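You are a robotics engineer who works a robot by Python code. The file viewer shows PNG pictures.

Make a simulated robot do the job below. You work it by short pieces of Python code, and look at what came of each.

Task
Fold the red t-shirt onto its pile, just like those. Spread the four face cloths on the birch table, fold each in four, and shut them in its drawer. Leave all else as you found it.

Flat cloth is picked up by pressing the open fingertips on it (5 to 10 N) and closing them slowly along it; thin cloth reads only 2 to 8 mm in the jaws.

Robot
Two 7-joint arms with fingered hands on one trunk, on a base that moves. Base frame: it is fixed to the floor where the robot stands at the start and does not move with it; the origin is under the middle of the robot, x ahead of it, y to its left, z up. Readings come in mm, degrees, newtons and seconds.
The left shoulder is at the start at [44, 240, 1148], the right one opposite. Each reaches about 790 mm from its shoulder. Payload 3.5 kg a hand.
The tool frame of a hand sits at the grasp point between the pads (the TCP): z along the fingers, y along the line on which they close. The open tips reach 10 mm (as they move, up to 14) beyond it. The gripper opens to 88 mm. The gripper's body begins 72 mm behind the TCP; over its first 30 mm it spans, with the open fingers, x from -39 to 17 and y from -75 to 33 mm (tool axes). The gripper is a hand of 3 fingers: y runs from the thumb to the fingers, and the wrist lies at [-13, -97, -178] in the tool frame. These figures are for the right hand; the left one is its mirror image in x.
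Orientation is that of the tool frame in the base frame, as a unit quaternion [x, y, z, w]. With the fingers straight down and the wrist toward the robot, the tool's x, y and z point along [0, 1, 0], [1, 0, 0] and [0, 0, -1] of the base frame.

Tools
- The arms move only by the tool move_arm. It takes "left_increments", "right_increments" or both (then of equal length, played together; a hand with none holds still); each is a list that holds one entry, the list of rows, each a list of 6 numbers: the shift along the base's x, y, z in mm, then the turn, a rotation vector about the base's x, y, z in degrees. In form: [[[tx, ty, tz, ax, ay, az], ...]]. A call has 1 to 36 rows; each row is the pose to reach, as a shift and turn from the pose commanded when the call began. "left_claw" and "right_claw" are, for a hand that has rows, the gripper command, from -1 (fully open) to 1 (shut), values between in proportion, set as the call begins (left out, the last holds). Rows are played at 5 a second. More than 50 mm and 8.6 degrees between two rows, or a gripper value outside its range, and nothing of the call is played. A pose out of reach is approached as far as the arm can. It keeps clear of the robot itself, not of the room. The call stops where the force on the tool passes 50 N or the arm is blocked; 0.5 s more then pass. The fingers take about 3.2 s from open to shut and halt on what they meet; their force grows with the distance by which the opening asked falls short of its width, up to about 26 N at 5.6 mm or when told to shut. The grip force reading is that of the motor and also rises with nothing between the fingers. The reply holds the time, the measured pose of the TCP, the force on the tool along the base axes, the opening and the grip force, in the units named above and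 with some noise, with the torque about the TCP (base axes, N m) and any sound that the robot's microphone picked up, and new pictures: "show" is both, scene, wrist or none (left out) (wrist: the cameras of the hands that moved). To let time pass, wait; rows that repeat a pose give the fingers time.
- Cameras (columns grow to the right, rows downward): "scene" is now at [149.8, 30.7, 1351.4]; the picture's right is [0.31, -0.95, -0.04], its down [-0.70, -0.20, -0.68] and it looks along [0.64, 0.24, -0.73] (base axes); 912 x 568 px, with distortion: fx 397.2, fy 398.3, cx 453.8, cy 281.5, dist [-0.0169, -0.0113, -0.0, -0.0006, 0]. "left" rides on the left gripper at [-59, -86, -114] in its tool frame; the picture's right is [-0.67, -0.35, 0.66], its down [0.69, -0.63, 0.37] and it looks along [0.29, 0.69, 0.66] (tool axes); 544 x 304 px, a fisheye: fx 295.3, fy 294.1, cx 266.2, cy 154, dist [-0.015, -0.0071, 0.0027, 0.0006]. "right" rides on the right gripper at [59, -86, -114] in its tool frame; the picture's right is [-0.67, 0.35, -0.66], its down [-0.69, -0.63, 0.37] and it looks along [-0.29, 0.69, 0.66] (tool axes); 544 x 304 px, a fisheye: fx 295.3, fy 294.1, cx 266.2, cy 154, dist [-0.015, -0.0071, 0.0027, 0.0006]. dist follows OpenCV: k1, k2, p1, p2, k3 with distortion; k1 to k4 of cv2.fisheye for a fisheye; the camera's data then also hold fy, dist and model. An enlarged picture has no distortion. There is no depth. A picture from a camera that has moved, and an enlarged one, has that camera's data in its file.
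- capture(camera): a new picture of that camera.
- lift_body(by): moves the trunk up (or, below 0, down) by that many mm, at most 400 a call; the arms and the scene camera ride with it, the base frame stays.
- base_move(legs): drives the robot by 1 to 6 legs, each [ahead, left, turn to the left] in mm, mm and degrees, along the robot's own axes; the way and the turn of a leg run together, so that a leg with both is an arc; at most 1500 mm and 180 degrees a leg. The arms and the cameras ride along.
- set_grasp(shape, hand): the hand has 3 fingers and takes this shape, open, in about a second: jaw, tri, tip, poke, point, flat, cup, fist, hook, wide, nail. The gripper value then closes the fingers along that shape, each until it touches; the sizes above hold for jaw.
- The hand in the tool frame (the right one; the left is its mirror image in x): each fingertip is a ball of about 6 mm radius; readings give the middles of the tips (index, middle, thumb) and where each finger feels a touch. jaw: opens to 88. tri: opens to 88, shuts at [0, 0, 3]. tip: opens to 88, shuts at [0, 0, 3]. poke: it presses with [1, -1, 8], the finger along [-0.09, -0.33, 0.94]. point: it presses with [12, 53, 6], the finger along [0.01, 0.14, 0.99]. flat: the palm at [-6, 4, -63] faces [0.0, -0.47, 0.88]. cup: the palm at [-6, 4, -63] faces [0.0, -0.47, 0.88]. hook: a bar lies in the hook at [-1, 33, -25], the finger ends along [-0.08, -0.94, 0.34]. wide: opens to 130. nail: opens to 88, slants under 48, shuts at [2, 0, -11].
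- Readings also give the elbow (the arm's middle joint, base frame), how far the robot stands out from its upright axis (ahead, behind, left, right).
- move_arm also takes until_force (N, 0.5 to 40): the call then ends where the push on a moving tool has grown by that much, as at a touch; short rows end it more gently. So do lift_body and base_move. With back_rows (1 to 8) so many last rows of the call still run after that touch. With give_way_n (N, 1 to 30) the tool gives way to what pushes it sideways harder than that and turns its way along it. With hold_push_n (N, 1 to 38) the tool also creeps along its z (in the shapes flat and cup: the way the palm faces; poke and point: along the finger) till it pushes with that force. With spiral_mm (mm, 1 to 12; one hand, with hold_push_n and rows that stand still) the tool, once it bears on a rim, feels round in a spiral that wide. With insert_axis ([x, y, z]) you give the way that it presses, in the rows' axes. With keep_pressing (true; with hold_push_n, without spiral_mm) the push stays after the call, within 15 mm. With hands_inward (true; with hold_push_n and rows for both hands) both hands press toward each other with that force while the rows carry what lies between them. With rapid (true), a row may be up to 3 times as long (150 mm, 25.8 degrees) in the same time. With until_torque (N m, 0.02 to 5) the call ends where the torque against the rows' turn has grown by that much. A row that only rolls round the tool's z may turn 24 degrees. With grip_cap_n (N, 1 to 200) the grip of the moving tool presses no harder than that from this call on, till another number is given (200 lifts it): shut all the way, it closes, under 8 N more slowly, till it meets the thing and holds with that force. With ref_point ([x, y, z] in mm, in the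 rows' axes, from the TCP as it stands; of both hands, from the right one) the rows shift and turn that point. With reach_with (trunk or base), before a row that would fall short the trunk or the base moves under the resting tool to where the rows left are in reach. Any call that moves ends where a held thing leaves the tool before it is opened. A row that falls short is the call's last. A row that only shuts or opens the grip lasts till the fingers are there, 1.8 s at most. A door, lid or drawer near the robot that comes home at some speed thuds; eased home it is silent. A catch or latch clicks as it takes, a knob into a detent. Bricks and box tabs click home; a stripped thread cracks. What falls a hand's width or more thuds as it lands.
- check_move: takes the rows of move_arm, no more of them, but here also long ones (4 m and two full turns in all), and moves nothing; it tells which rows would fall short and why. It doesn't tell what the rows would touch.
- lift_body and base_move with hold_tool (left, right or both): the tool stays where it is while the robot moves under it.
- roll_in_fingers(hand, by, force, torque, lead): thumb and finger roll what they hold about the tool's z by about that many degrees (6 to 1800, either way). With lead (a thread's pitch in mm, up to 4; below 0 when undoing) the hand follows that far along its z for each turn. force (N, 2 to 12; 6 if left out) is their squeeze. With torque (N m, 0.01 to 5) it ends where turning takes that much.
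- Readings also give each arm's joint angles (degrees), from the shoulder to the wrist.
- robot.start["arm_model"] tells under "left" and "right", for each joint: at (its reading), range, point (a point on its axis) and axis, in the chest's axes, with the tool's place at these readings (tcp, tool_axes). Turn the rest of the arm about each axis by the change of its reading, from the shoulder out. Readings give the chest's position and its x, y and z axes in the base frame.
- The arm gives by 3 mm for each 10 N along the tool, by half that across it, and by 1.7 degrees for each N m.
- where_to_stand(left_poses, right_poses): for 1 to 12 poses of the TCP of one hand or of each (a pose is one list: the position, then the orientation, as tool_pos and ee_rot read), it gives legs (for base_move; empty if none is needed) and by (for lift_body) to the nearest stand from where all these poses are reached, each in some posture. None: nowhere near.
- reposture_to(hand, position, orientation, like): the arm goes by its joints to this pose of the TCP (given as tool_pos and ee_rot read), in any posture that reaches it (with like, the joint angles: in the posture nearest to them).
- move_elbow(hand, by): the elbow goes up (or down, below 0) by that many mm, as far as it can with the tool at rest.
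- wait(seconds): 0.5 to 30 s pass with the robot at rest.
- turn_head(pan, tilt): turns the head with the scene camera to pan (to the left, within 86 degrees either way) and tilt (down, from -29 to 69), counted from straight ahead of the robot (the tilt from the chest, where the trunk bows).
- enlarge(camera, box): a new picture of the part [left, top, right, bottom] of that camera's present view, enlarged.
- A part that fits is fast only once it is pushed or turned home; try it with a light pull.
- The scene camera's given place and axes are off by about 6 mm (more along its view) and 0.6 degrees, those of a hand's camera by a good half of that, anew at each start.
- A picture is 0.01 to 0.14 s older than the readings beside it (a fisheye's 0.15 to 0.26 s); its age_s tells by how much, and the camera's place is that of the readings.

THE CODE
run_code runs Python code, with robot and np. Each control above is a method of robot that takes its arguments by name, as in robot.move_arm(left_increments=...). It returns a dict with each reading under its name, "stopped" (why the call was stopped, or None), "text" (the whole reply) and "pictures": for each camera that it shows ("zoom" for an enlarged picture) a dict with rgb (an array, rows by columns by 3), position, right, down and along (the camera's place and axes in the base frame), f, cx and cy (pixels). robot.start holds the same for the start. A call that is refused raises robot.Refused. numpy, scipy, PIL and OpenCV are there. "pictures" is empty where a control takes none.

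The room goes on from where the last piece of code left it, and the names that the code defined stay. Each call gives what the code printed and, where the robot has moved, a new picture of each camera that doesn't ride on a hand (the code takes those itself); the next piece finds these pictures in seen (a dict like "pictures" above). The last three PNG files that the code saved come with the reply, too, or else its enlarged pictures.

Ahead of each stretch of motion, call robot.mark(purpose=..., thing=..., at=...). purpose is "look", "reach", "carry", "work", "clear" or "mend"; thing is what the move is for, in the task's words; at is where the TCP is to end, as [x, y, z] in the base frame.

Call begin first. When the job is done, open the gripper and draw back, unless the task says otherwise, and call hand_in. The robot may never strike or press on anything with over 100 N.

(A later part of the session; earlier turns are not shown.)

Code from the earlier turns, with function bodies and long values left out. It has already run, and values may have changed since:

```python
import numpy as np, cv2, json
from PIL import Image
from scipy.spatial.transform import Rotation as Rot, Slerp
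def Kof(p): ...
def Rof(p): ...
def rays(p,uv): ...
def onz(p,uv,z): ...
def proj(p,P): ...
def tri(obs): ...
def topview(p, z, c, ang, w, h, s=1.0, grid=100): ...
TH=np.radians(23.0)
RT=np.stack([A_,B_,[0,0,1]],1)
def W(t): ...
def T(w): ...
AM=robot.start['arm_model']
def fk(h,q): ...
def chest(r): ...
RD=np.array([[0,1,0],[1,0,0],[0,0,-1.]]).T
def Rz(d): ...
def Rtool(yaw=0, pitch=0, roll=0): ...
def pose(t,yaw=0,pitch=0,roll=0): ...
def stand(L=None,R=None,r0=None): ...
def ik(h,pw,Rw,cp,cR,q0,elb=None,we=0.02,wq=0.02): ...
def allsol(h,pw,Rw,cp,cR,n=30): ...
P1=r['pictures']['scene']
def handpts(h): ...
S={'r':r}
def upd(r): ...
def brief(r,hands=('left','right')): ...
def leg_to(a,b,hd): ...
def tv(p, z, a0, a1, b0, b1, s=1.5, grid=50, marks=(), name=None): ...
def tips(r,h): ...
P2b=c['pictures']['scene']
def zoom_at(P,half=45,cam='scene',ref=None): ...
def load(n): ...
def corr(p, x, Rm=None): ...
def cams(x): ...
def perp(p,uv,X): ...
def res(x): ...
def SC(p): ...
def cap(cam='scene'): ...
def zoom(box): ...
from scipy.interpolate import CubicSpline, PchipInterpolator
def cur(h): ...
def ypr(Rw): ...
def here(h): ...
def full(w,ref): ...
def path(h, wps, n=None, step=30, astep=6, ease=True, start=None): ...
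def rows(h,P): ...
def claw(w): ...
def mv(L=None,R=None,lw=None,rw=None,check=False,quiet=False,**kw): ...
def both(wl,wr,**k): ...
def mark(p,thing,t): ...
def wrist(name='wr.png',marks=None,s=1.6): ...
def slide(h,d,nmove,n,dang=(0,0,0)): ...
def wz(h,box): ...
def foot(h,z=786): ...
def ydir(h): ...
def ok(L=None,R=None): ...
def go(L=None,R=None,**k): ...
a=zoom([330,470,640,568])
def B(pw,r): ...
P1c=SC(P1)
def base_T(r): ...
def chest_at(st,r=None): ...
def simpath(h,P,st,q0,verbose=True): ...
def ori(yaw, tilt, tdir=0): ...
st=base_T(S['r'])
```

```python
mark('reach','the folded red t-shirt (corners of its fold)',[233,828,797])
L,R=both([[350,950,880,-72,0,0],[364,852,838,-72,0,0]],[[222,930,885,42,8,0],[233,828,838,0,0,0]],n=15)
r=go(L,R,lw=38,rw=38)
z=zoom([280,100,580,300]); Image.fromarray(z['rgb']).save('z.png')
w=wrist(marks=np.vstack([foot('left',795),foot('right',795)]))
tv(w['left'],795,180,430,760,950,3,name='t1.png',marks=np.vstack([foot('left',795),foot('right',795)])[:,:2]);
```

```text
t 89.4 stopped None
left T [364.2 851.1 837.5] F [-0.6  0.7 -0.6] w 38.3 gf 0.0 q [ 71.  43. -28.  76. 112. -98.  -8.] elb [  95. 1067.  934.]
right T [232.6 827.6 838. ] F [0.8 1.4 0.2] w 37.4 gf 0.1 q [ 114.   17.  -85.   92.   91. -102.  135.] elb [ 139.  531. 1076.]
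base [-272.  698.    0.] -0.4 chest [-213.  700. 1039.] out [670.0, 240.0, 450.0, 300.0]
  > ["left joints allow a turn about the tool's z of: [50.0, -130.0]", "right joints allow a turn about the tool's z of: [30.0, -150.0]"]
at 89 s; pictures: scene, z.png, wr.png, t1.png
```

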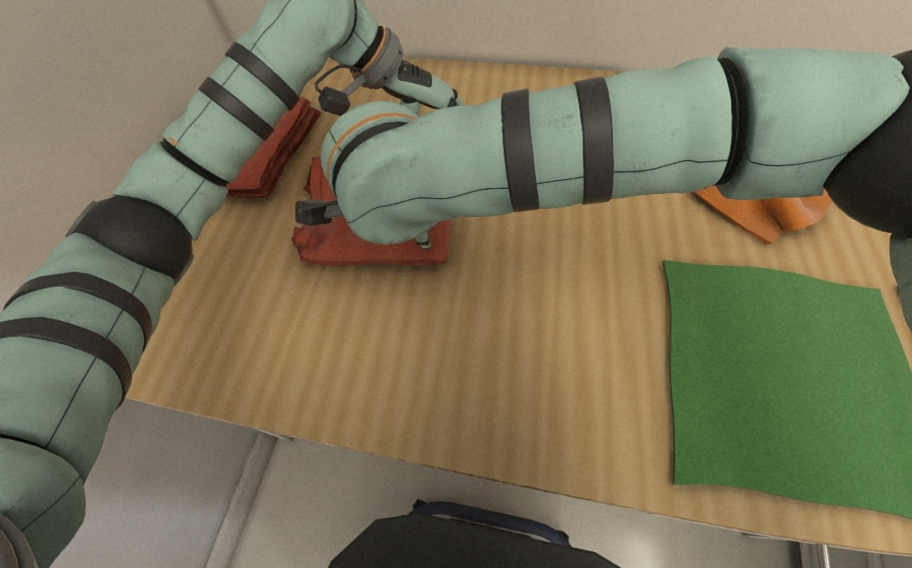

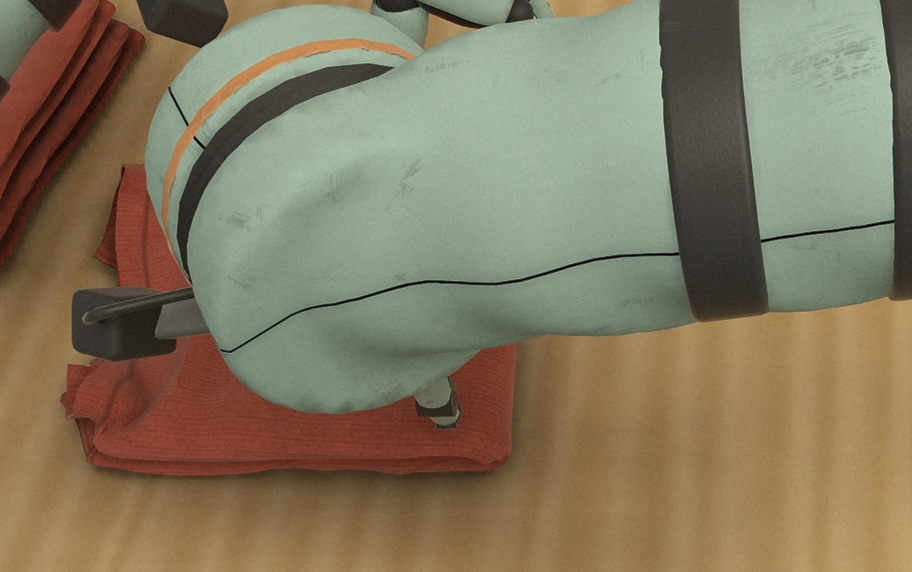

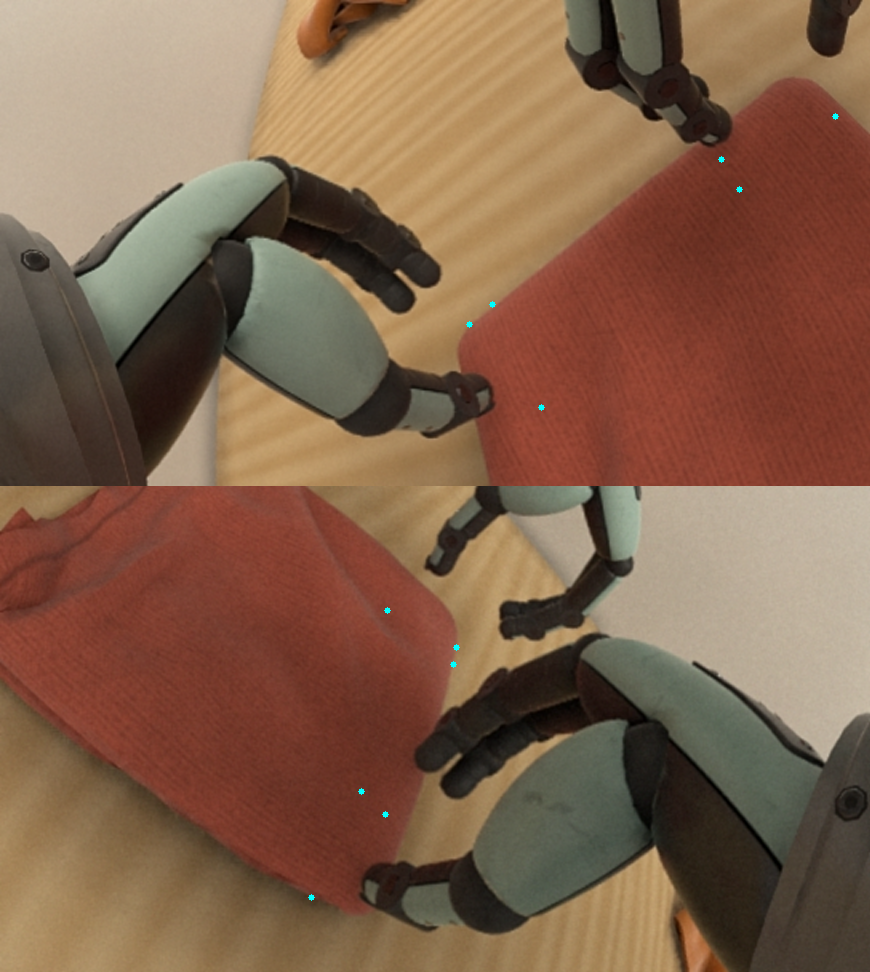

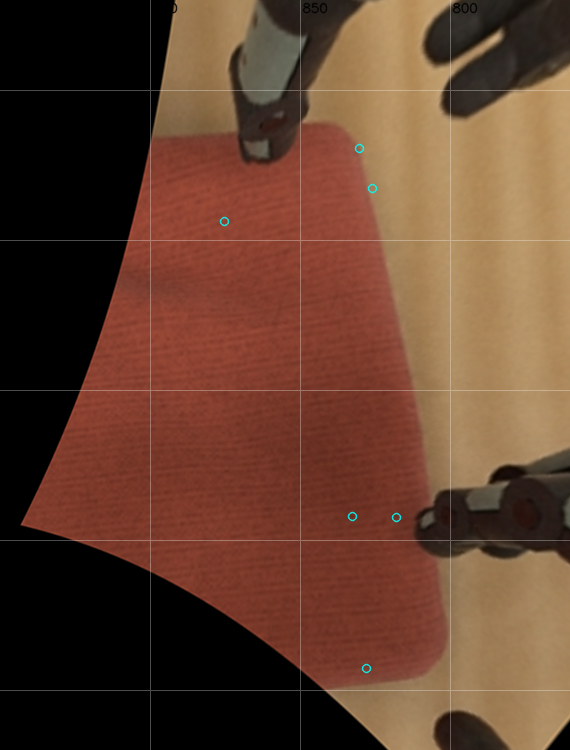

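```python
L,R=both([[361,857,806,-72,0,0]],[[235,828,806,3,0,0]],n=4)
r=go(L,R)
r=mv(np.array([here('left')]*4),np.array([here('right')]*4),hold_push_n=6)
w=wrist('wr0.png')
```

```text
t 90.6 stopped None
left T [361.3 857.1 806.3] F [ 0.3 -0.3  0.6] w 38.3 gf 0.0 q [ 67.  41. -26.  76. 108. -96. -12.] elb [  85. 1067.  914.]
right T [234.8 828.1 806.2] F [0.9 0.1 2.1] w 37.4 gf 0.0 q [110.  16. -87.  91.  84. -98. 132.] elb [ 140.  530. 1053.]
base [-272.  698.    0.] -0.4 chest [-213.  700. 1040.] out [670.0, 240.0, 450.0, 300.0]
  > ["left joints allow a turn about the tool's z of: [50.0, -130.0]", "right joints allow a turn about the tool's z of: [40.0, -150.0]"]
t 91.8 stopped None
left T [361.2 856.8 798.9] F [ 0.7 -0.1  1.3] w 38.3 gf 0.1 q [ 66.  41. -26.  75. 108. -95. -13.] elb [  84. 1065.  910.]
right T [234.8 828.4 803.2] F [-0.5 -0.1  0.7] w 37.4 gf 0.0 q [109.  16. -87.  90.  84. -98. 132.] elb [ 139.  531. 1051.]
base [-272.  698.    0.] -0.4 chest [-214.  700. 1040.] out [670.0, 240.0, 450.0, 300.0]
  > ["left joints allow a turn about the tool's z of: [50.0, -110.0]", "right joints allow a turn about the tool's z of: [40.0, -150.0]"]
at 92 s; pictures: scene, wr0.png
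```

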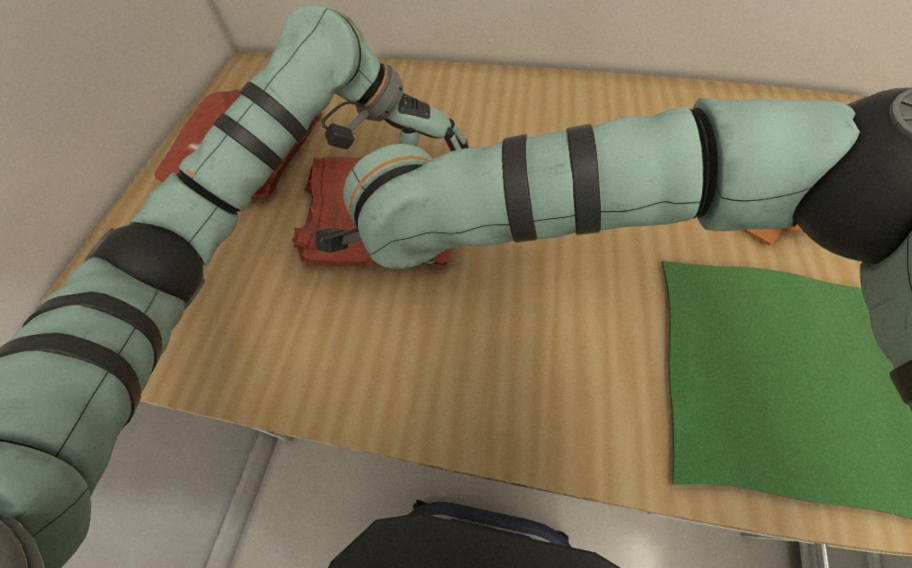

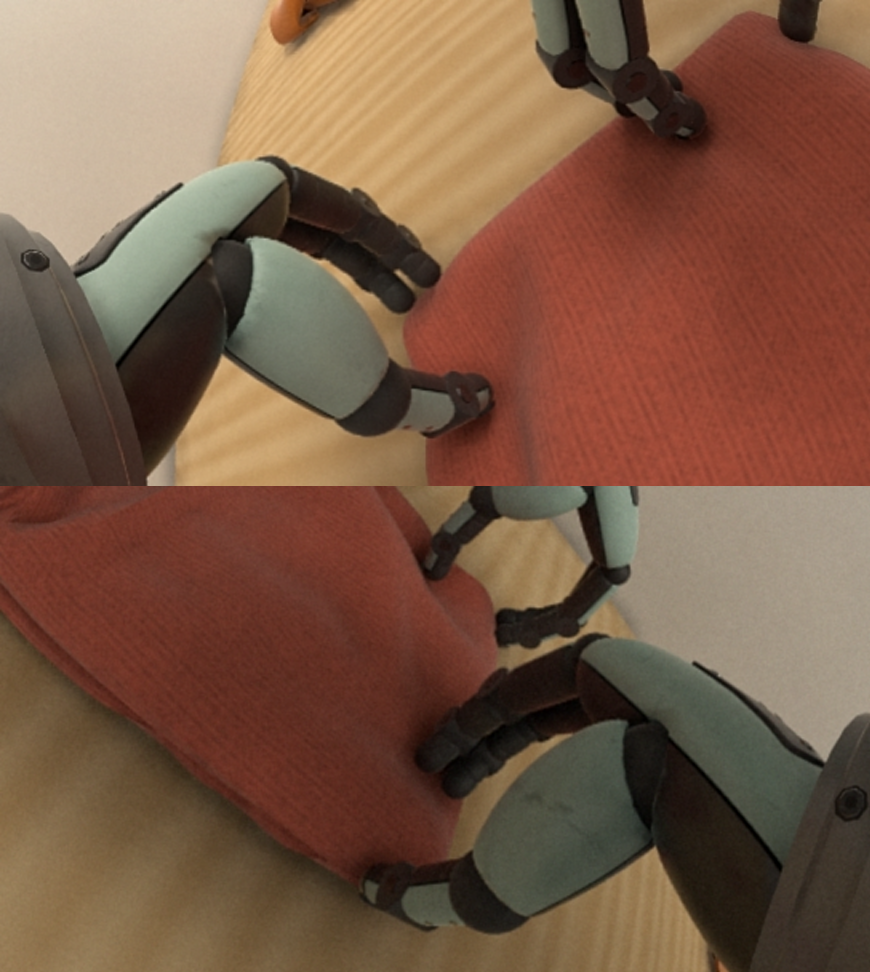

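```python
L=slide('left',[0,0,-2],3,5,(0,-4,0)); R=slide('right',[0,0,-5],3,5,(0,3,0))
r=mv(L,R,hold_push_n=6)
mark('carry','the folded red t-shirt',[290,1240,835])
L=slide('left',-12*ydir('left'),6,10); R=slide('right',14*ydir('right'),6,10)
r=mv(L,R,lw=0,rw=0,hold_push_n=6)
print(r['left_fingertips'],r['right_fingertips'])
w=wrist('wr0.png')
L,R=both([[358,872,820,-72,0,0],[356,890,860,-70,0,0]],[[245,834,820,4,2,0],[238,858,860,8,2,0]],n=6)
r=go(L,R)
w=wrist()
```

```text
t 93.5 stopped None
left T [360.9 857.  796.3] F [ 1.7 -0.7  6.5] w 38.5 gf 0.1 q [ 68.  40. -28.  74. 107. -97. -11.] elb [  89. 1060.  917.]
right T [235.  828.2 796. ] F [-0.6 -0.3  7.2] w 37.1 gf 0.2 q [109.  15. -89.  92.  80. -99. 135.] elb [ 140.  534. 1046.]
base [-272.  698.    0.] -0.4 chest [-215.  699. 1040.] out [670.0, 240.0, 440.0, 300.0]
  > ["left joints allow a turn about the tool's z of: [50.0, -130.0]", "right joints allow a turn about the tool's z of: [40.0, -150.0]"]
t 96.0 stopped None
left T [356.8 868.2 796.1] F [-0.  -1.6  4.9] w 0.0 gf 25.7 q [ 67.  42. -28.  75. 108. -98. -11.] elb [  85. 1068.  917.]
right T [248.9 829.3 796.7] F [-0.4  2.1  4.3] w 0.0 gf 26.0 q [108.  15. -88.  89.  79. -97. 132.] elb [ 139.  533. 1044.]
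base [-272.  698.    0.] -0.4 chest [-215.  699. 1040.] out [670.0, 240.0, 450.0, 300.0]
  > ["left joints allow a turn about the tool's z of: [50.0, -110.0]", "right joints allow a turn about the tool's z of: [40.0, -150.0]"]
[[-4.7, 2.8, 4.4], [10.9, 2.4, 3.1], [0.6, -13.1, 2.9]] [[5.0, 1.9, 2.9], [-10.0, 3.0, 3.3], [0.0, -11.1, 2.7]]
t 98.1 stopped None
left T [356.4 890.6 856.9] F [-1.  -1.3 -1.5] w 0.0 gf 26.7 q [  70.   48.  -25.   78.  116. -100.   -7.] elb [  82. 1092.  943.]
right T [237.9 858.2 857.3] F [ 1.   0.2 -2.8] w 0.0 gf 25.5 q [114.  14. -82.  87.  87. -99. 124.] elb [ 135.  547. 1077.]
base [-272.  698.    0.] -0.4 chest [-214.  700. 1040.] out [660.0, 240.0, 470.0, 300.0]
  > ["left joints allow a turn about the tool's z of: [60.0, -130.0]", "right joints allow a turn about the tool's z of: [30.0, -130.0]"]
at 98 s; pictures: scene, wr0.png, wr.png
```

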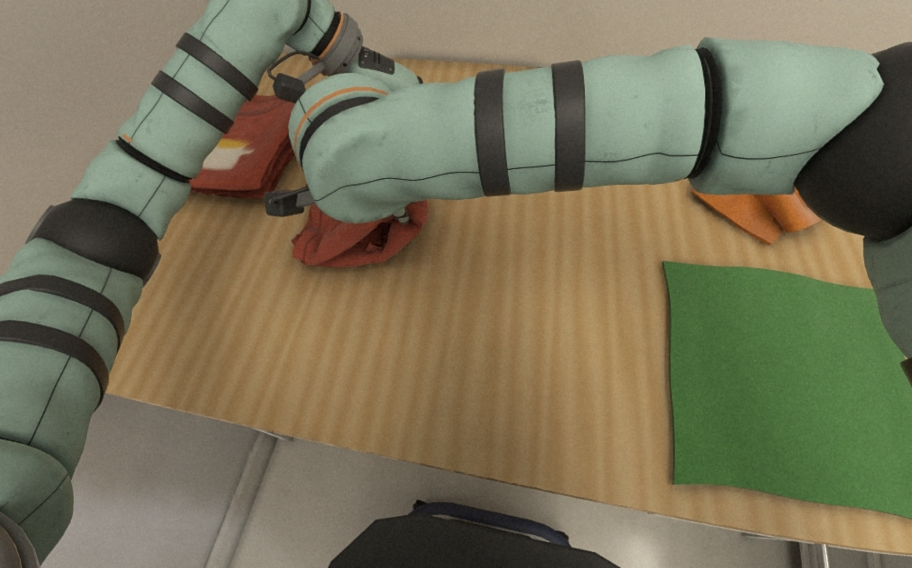

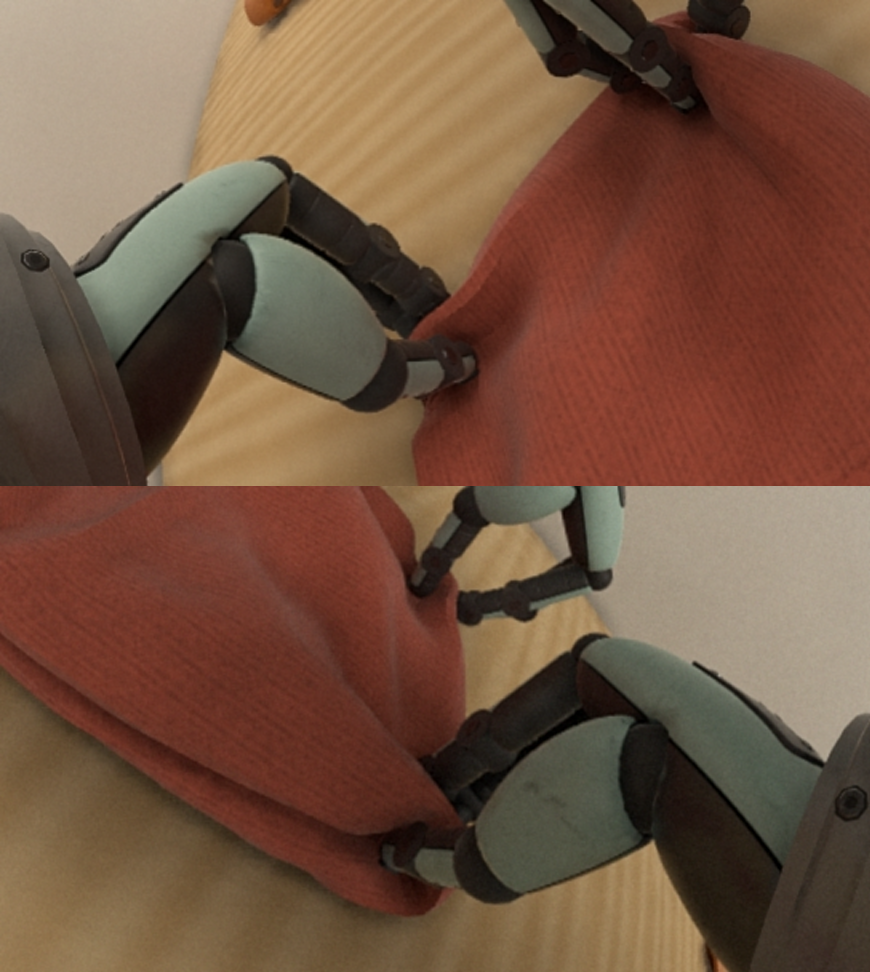

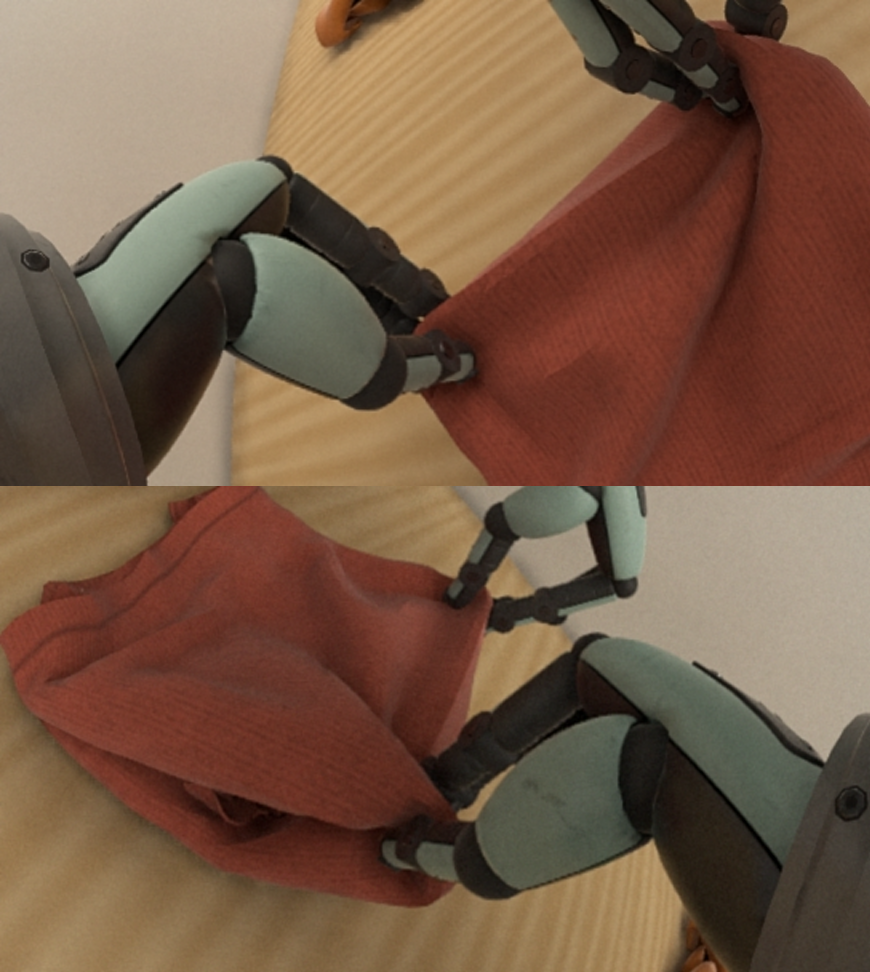

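```python
brief(S['r']); print(here('left').round(1),here('right').round(1))
z=zoom([270,150,470,290]); Image.fromarray(z['rgb']).save('z.png')
a=wz('right',[60,90,330,290]); b=wz('left',[230,0,544,290]); Image.fromarray(np.hstack([a['rgb'],b['rgb']])).save('wz.png')
```

```text
t 98.1 stopped None
left T [356.4 890.6 856.9] F [-1.  -1.3 -1.5] w 0.0 gf 26.7 q [  70.   48.  -25.   78.  116. -100.   -7.] elb [  82. 1092.  943.]
right T [237.9 858.2 857.3] F [ 1.   0.2 -2.8] w 0.0 gf 25.5 q [114.  14. -82.  87.  87. -99. 124.] elb [ 135.  547. 1077.]
base [-272.  698.    0.] -0.4 chest [-214.  700. 1040.] out [660.0, 240.0, 470.0, 300.0]
[356.4 890.6 856.9 -70.2  -0.   -0.1] [237.9 858.2 857.3   7.7   1.6  -0.1]
at 102 s; pictures: z.png, wz.png
```

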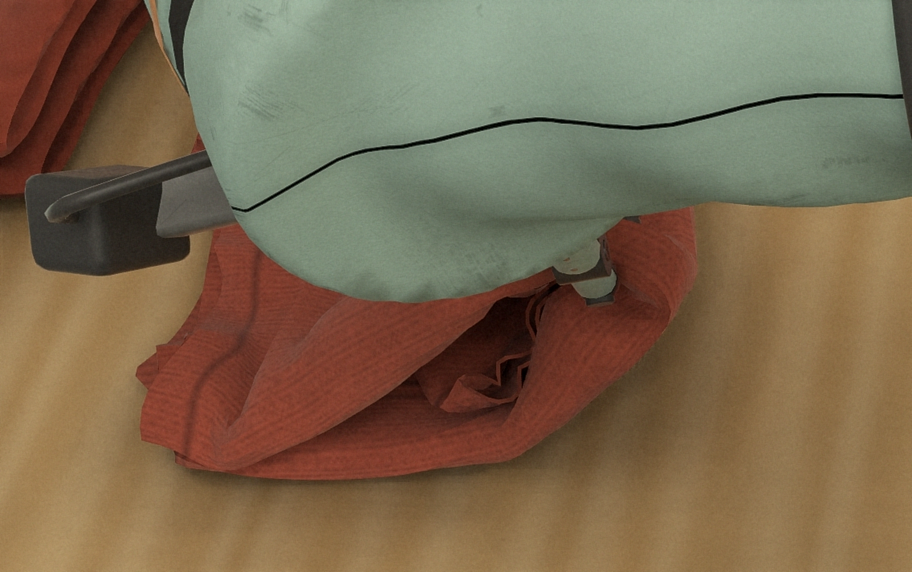

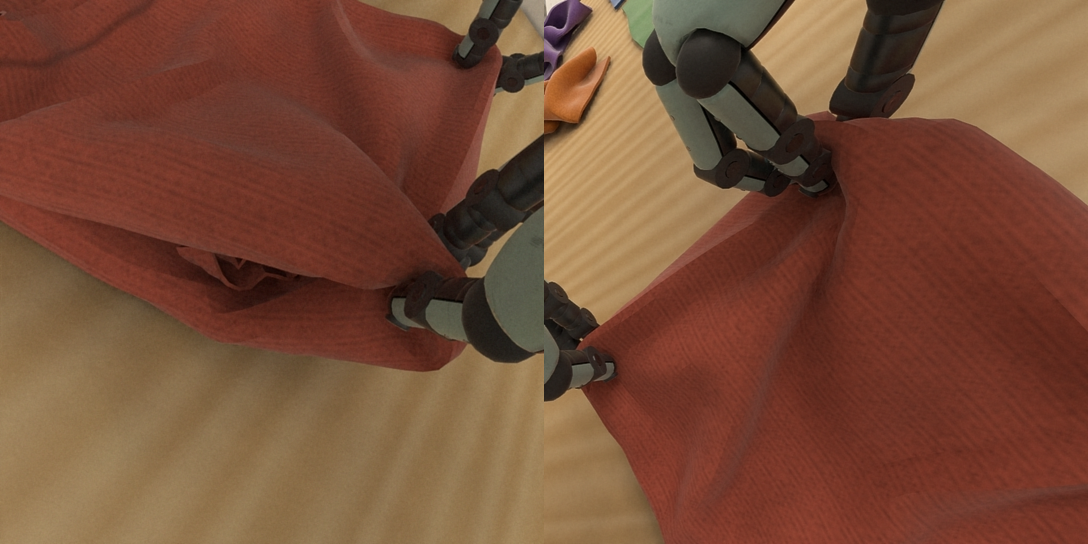

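```python
def pair(c,ang,d=121,dz=0):
    u=np.array([np.cos(np.radians(ang)),np.sin(np.radians(ang)),0])*d/2+[0,0,dz/2]
    return list(np.array(c)+u),list(np.array(c)-u)
keys=[([297,905,930],16,-4,ori(-68,10,-74),ori(8,8,-74)),
      ([300,915,1020],22,-14,ori(-62,20,-68),ori(12,10,-50)),
      ([315,905,1065],46,-18,ori(-35,30,-44),ori(30,25,-30)),
      ([335,890,1080],74,-18,ori(-3,40,-14),ori(50,38,-5))]
wl=[];wr=[]
for c,ang,dz,ol,orr in keys:
    l,rr=pair(c,ang,121,dz); wl.append(l+ol); wr.append(rr+orr)
n=26
def sync(wl,wr,n,t=None,ease=True):
    A=np.array([here('left')]+[full(w,here('left')) for w in wl]); Bq=np.array([here('right')]+[full(w,here('right')) for w in wr])
    if t is None:
        d=np.max([np.linalg.norm(np.diff(X[:,:3],axis=0),axis=1)/30 for X in (A,Bq)]+[np.linalg.norm(np.diff(X[:,3:],axis=0),axis=1)/6 for X in (A,Bq)],axis=0)+1e-3
        t=np.r_[0,np.cumsum(d)]
    u=np.arange(1,n+1)/n
    if ease: u=0.5*u+0.5*(3*u**2-2*u**3)
    return PchipInterpolator(t,A)(u*t[-1]),PchipInterpolator(t,Bq)(u*t[-1])
L,R=sync(wl,wr,n)
print(np.linalg.norm(L[:,:3]-R[:,:3],axis=1).round())
mv(L,R,check=True)
st=base_T(S['r'])
simpath('left',L[3::4],st,S['r']['left_joint angles']); simpath('right',R[3::4],st,S['r']['right_joint angles']);
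```

```text
[122. 122. 121. 121. 121. 121. 122. 122. 122. 122. 121. 121. 121. 122. 122. 122. 122. 122. 121. 121. 121. 121. 121. 122. 122. 122.]
right hand would fall short: row 10 (row 10: the arm would meet the robot's body; short by 4.0 mm and 0.0 degrees; another posture of the arm reaches the last pose; with reach_with the robot looks for a place from which the rows are in reach)
left [355. 914. 905. -69.   7.  -1.] err 0.0 0.0 q [  69.   52.  -19.   78.  123. -101.   -8.] elb [  76. 1110.  955.] wrist [ 327. 1029. 1070.]
left [356. 932. 981. -65.  16.  -2.] err 0.0 0.0 q [  71.   57.  -14.   77.  130. -100.   -5.] elb [  71. 1126.  979.] wrist [ 312. 1068. 1125.]
left [ 357.  943. 1033.  -54.   24.   -3.] err 0.0 0.0 q [ 69.  60.  -8.  83. 125. -91.   2.] elb [  58. 1142.  985.] wrist [ 281. 1085. 1156.]
left [ 357.  949. 1056.  -34.   29.   -5.] err 0.0 0.0 q [ 63.  62.  -3.  98. 104. -79.  22.] elb [  36. 1160.  972.] wrist [ 231. 1068. 1161.]
left [ 356.  948. 1066.  -17.   34.   -7.] err 0.0 0.0 q [ 59.  61.  -1. 109.  82. -78.  45.] elb [  29. 1160.  957.] wrist [ 195. 1035. 1156.]
left [ 353.  948. 1071.   -4.   38.   -9.] err 0.0 0.0 q [ 59.  58.  -2. 117.  67. -85.  63.] elb [  34. 1151.  946.] wrist [ 173. 1001. 1148.]
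right [238. 883. 907.   8.   1.  -7.] err 0.0 0.0 q [ 121.    7.  -79.   74.   97. -106.  118.] elb [ 117.  591. 1102.] wrist [ 138.  877. 1083.]
right [241. 891. 991.  10.   3.  -8.] err 0.0 0.0 q [ 129.    6.  -74.   67.  104. -111.  111.] elb [ 101.  602. 1144.] wrist [ 135.  887. 1164.]
right [ 251.  886. 1049.   18.    7.  -12.] err 0.0 0.0 q [ 133.   10.  -70.   67.  101. -111.  100.] elb [  97.  592. 1168.] wrist [ 131.  874. 1212.]
right [ 272.  862. 1074.   32.   12.  -22.] err 0.0 0.0 q [ 130.   16.  -69.   76.   92. -106.   84.] elb [ 110.  557. 1170.] wrist [ 133.  839. 1219.]
right [ 293.  846. 1084.   44.   16.  -28.] err 0.0 0.0 q [126.  23. -67.  84.  82. -96.  72.] elb [ 124.  520. 1161.] wrist [ 144.  802. 1214.]
right [ 312.  835. 1089.   53.   20.  -32.] err 0.0 0.0 q [122.  27. -66.  88.  74. -86.  61.] elb [ 133.  489. 1147.] wrist [ 159.  770. 1205.]
at 102 s; pictures: scene
```

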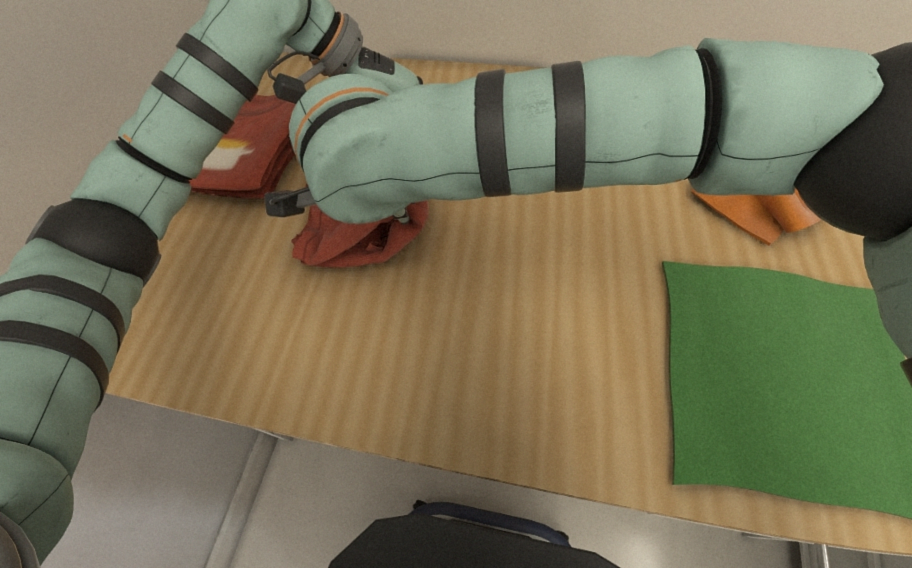

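```python
keys=[([300,880,925],16,-4,ori(-68,10,-74),ori(14,10,-60)),
      ([308,872,1015],24,-14,ori(-60,20,-66),ori(24,18,-35)),
      ([322,872,1062],48,-18,ori(-33,30,-42),ori(38,30,-15)),
      ([338,880,1080],74,-18,ori(-3,40,-14),ori(52,38,-3))]
wl=[];wr=[]
for c,ang,dz,ol,orr in keys:
    l,rr=pair(c,ang,120,dz); wl.append(l+ol); wr.append(rr+orr)
L,R=sync(wl,wr,26)
r=go(L,R)
w=wrist()
```

```text
t 107.9 stopped None
left T [ 354.9  937.8 1071. ] F [ 0.8  0.1 -0.1] w 0.0 gf 26.1 q [ 63.  63. -10. 120.  62. -86.  75.] elb [  32. 1161.  973.]
right T [ 321.7  821.9 1088.6] F [-0.8  2.1 -1.3] w 0.0 gf 25.6 q [119.  32. -64.  91.  72. -80.  53.] elb [ 134.  464. 1139.]
base [-272.  698.    0.] -0.4 chest [-214.  700. 1040.] out [640.0, 240.0, 540.0, 310.0]
  > ["left joints allow a turn about the tool's z of: [290.0, -60.0]", "right joints allow a turn about the tool's z of: [90.0, -90.0]"]
at 108 s; pictures: scene, wr.png
```

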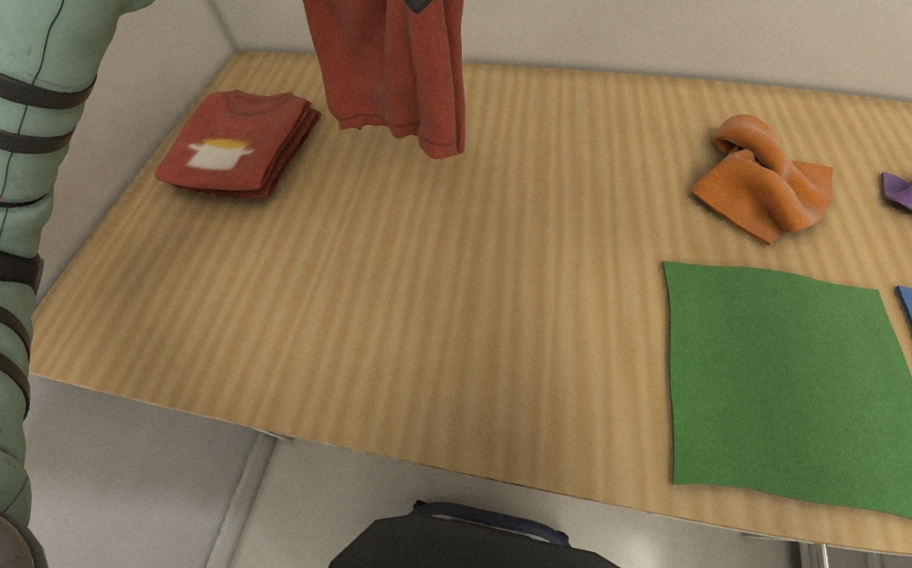

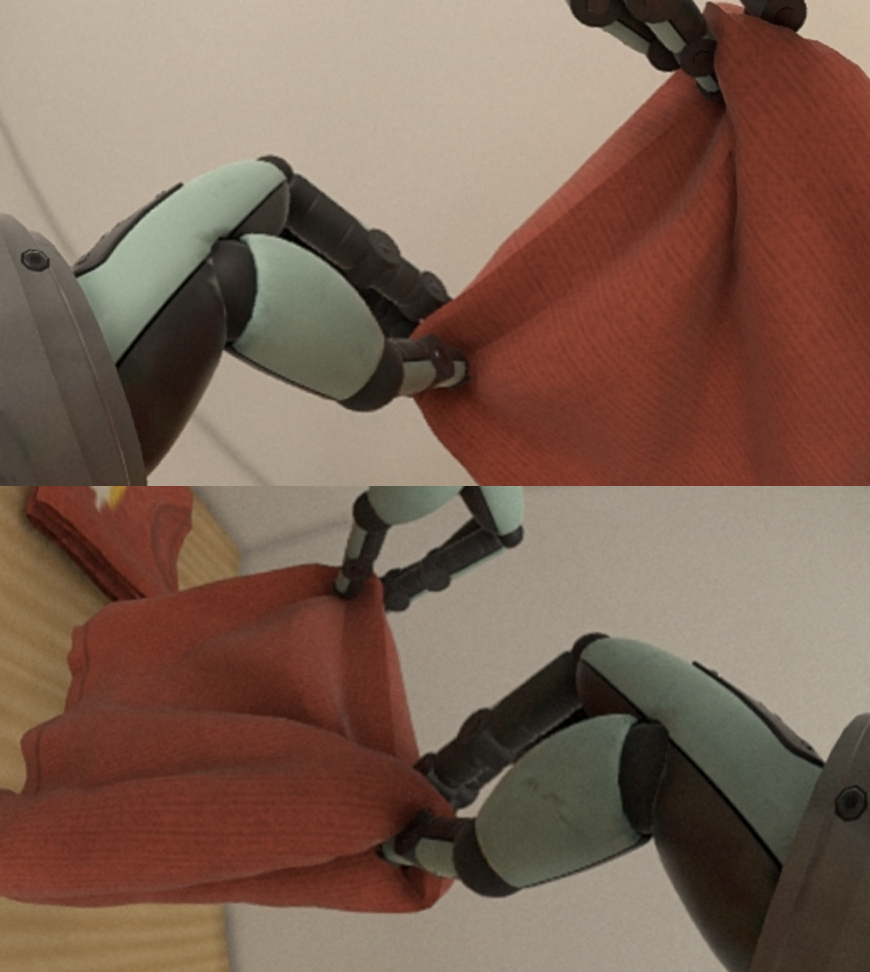

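```python
z=zoom([260,0,520,170]); Image.fromarray(z['rgb']).save('z.png')
a=wz('right',[0,40,280,290]); Image.fromarray(a['rgb']).save('a.png')
b=wz('left',[330,0,544,304]); Image.fromarray(b['rgb']).save('b.png')
```

```text
at 112 s; pictures: z.png, a.png, b.png
```

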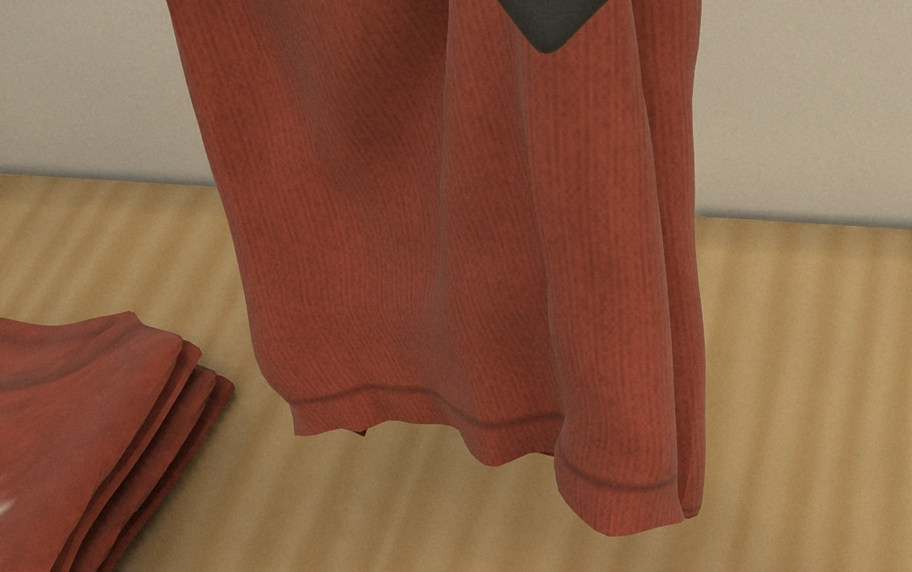

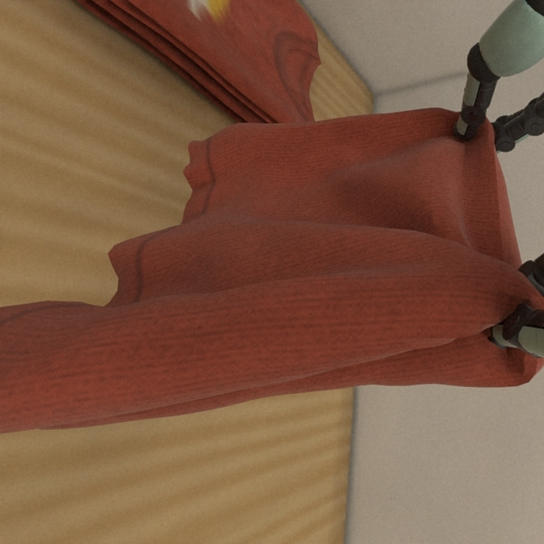

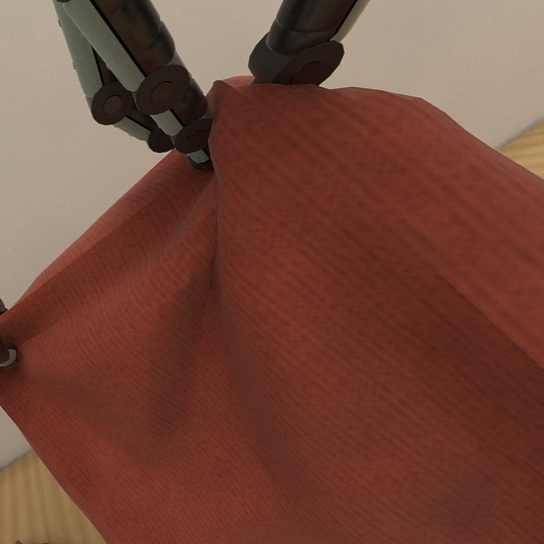

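```python
for k,(u1,u2) in {'hem left':((190,143),(296,435)),'hem mid':((108,252),(492,466)),'seam left':((209,142),(290,403))}.items():
    X,e=tri([(a,u1),(z,u2)]); print(k,T(X).round(),np.round(e,1))
def onplane(p,uv,n,d):
    # plane n.x=d in table frame
    o=T(p['position']); D=rays(p,uv)@RT; n=np.array(n,float); t=(d-o@n)/(D@n); return o+D*t[:,None]
for zz in (860,875,890): print(zz,T(onz(z,[[296,435],[492,466],[610,535],[683,521],[700,514],[365,436]],zz)).round().tolist())
```

```text
hem left [319. 954. 894.] [2. 2.]
hem mid [284. 865. 919.] [1.2 1.2]
seam left [320. 953. 907.] [2. 2.]
860 [[358.0, 982.0, 860.0], [351.0, 896.0, 860.0], [320.0, 840.0, 860.0], [331.0, 814.0, 860.0], [335.0, 808.0, 860.0], [361.0, 953.0, 860.0]]
875 [[341.0, 971.0, 875.0], [334.0, 888.0, 875.0], [304.0, 835.0, 875.0], [315.0, 810.0, 875.0], [319.0, 805.0, 875.0], [344.0, 943.0, 875.0]]
890 [[324.0, 960.0, 890.0], [317.0, 881.0, 890.0], [288.0, 830.0, 890.0], [299.0, 806.0, 890.0], [303.0, 801.0, 890.0], [327.0, 933.0, 890.0]]
at 112 s; pictures: none, as the robot has not moved
```

```python
l,rr=pair([485,878,1075],76,120,-16)
L,R=sync([l+ori(0,45,-8)],[rr+ori(60,50,-3)],9)
r=go(L,R)
def after(st,pt):
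    s0=base_T(S['r']); v=Rz(st[2]-s0[2])@np.array([pt[0]-s0[0],pt[1]-s0[1],0]); return np.array([st[0]+v[0],st[1]+v[1],pt[2]]).round()
for st in ([-262,800,16],[-262,790,15]):
    print(st,'elbow',after(st,T(r['left_elbow'])),'L',after(st,here('left')),'R',after(st,here('right')))
```

```text
t 115.5 stopped None
left T [ 499.4  936.3 1067. ] F [-0.   1.   0.4] w 0.0 gf 25.8 q [ 76.  49. -20.  86.  41. -64.  58.] elb [  94. 1088.  973.]
right T [ 471.   819.5 1083. ] F [-0.2  2.4 -1.2] w 0.0 gf 26.5 q [116.  22. -65.  56.  62. -48.  12.] elb [ 139.  508. 1108.]
base [-272.  698.    0.] -0.4 chest [-213.  700. 1040.] out [790.0, 240.0, 470.0, 300.0]
  > ["left joints allow a turn about the tool's z of: [100.0, -120.0]", "right joints allow a turn about the tool's z of: [70.0, -30.0]"]
[-262, 800, 16] elbow [ -21. 1277.  973.] L [ 411. 1246. 1067.] R [ 416. 1126. 1083.]
[-262, 790, 15] elbow [ -12. 1263.  973.] L [ 418. 1225. 1067.] R [ 422. 1104. 1083.]
at 116 s; pictures: scene
```

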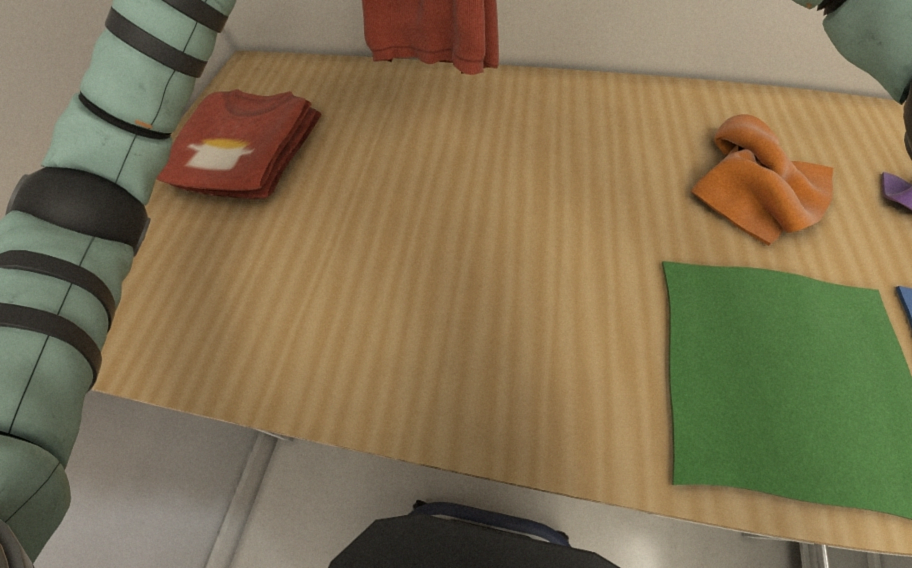

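```python
mark('carry','the folded red t-shirt',[290,1240,835])
r=upd(robot.move_elbow(hand='left',by=-55)); brief(r)
for st in ([-262,800,16],[-262,805,16]):
    print(st,'elbow',after(st,T(r['left_elbow'])),'L',after(st,here('left')),'R',after(st,here('right')))
```

```text
t 116.7 stopped None
left T [ 499.8  936.8 1066.7] F [ 0.8  0.8 -0.2] w 0.0 gf 25.8 q [ 73.  28.   5.  86.  34. -73.  36.] elb [ 111. 1008.  918.]
right T [ 471.3  819.7 1083.4] F [-0.3  2.2 -0.4] w 0.0 gf 26.5 q [116.  22. -65.  56.  62. -49.  12.] elb [ 139.  509. 1108.]
base [-272.  698.    0.] -0.4 chest [-213.  699. 1039.] out [790.0, 240.0, 370.0, 300.0]
[-262, 800, 16] elbow [  17. 1205.  918.] L [ 411. 1247. 1067.] R [ 416. 1127. 1083.]
[-262, 805, 16] elbow [  17. 1210.  918.] L [ 411. 1252. 1067.] R [ 416. 1132. 1083.]
at 117 s; pictures: scene
```

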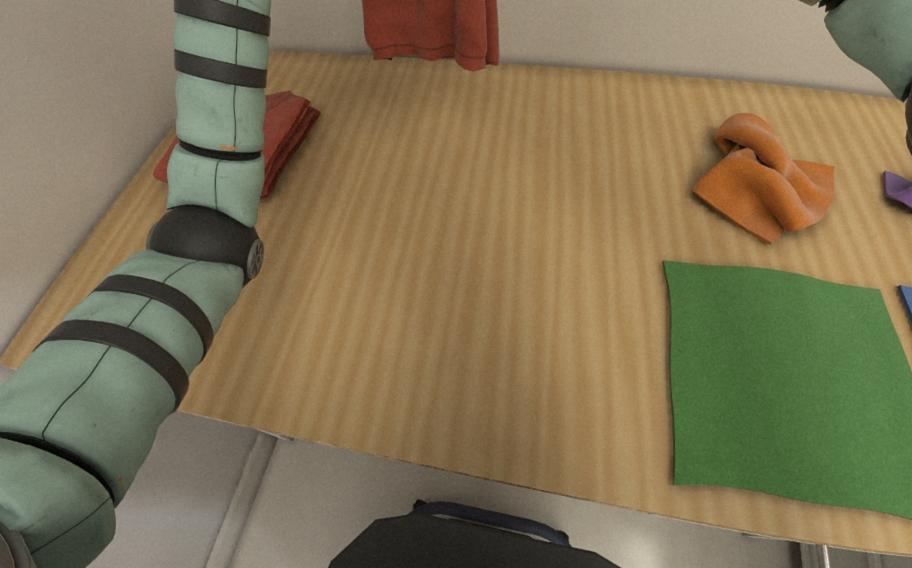

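```python
upd(robot.turn_head(pan=20,tilt=28))
l=leg_to(-266,802,16); print(l)
r=upd(robot.base_move(legs=[l])); brief(r); print(here('left').round(1),here('right').round(1))
st=base_T(r)
simpath('left',np.array([[512,1241,1040]+ori(16,45,8),[400,1241,930]+ori(16,30,8),[283,1241,838]+ori(16,10,8)]),st,r['left_joint angles'])
simpath('right',np.array([[497,1122,1048]+ori(72,55,15),[385,1122,935]+ori(76,45,12),[268,1122,838]+ori(80,30,8)]),st,r['right_joint angles']);
```

```text
[19.91441837681916, 102.62267268337408, 16.4]
t 120.4 stopped None
left T [ 410.1 1244.  1066.6] F [ 0.6  0.5 -0.7] w 0.0 gf 25.8 q [ 73.  28.   5.  86.  34. -72.  36.] elb [  16. 1205.  917.]
right T [ 415.  1123.9 1083.2] F [ 0.2  2.4 -1. ] w 0.0 gf 25.9 q [116.  22. -65.  56.  62. -49.  12.] elb [ 181.  734. 1108.]
base [-269.  800.    0.] 15.8 chest [-209.  819. 1039.] out [790.0, 260.0, 370.0, 300.0]
[ 410.1 1244.  1066.6   19.3   44.4   -7.9] [ 415.  1123.9 1083.2   85.    20.7  -47. ]
left [ 512. 1241. 1040.   19.   44.   -8.] err 0.1 0.0 q [ 87.  25.  -3.  49.  25. -44.  27.] elb [  58. 1174.  982.] wrist [ 319. 1213. 1097.]
left [ 400. 1241.  930.   17.   30.   -5.] err 0.1 0.0 q [ 64.  26.   2.  84.  36. -76.  36.] elb [  -7. 1200.  871.] wrist [ 228. 1216. 1035.]
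left [ 283. 1241.  838.   16.   10.   -1.] err 0.0 0.0 q [  49.   26.    6.  102.   52. -106.   46.] elb [ -67. 1206.  817.] wrist [ 157. 1222.  996.]
right [ 497. 1122. 1048.   85.   26.  -50.] err 0.5 0.0 q [114.  10. -62.  22.  70. -23. -20.] elb [ 158.  787. 1079.] wrist [ 355.  993. 1115.]
right [ 385. 1122.  935.   83.   18.  -42.] err 0.1 0.0 q [ 97.  18. -58.  67.  43. -54.  20.] elb [190. 725. 998.] wrist [ 260. 1001. 1039.]
right [ 268. 1122.  838.   82.    9.  -29.] err 0.0 0.0 q [ 89.  14. -62.  80.  51. -70.  33.] elb [178. 727. 953.] wrist [ 178. 1012.  983.]
at 120 s; pictures: scene
```

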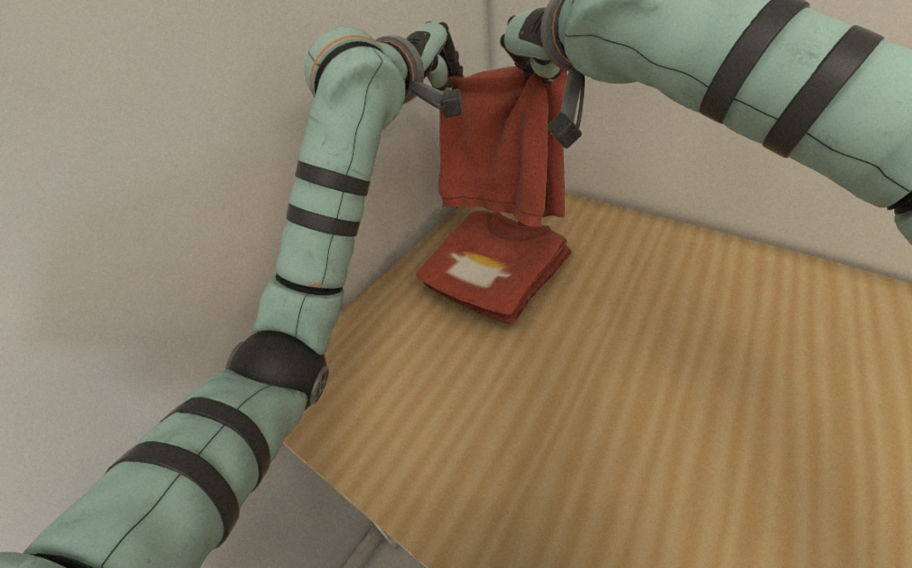

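```python
z=zoom([390,170,620,335]); Image.fromarray(z['rgb']).save('z.png')
tv(z,816,230,560,1040,1340,2.2,name='t0.png',marks=[[275,1257],[282,1087],[475,1099],[495,1136],[491,1235],[473,1275]])
l,rr=pair([503,1180,1050],84,120,-12); print(l,rr)
L,R=sync([l+ori(16,45,8)],[rr+ori(72,55,18)],6)
mv(L,R,check=True)
```

```text
[np.float64(509.2717077960592), np.float64(1239.6713137220963), np.float64(1044.0)] [np.float64(496.7282922039408), np.float64(1120.3286862779037), np.float64(1056.0)]
every row is in reach
at 123 s; pictures: scene, z.png, t0.png
```

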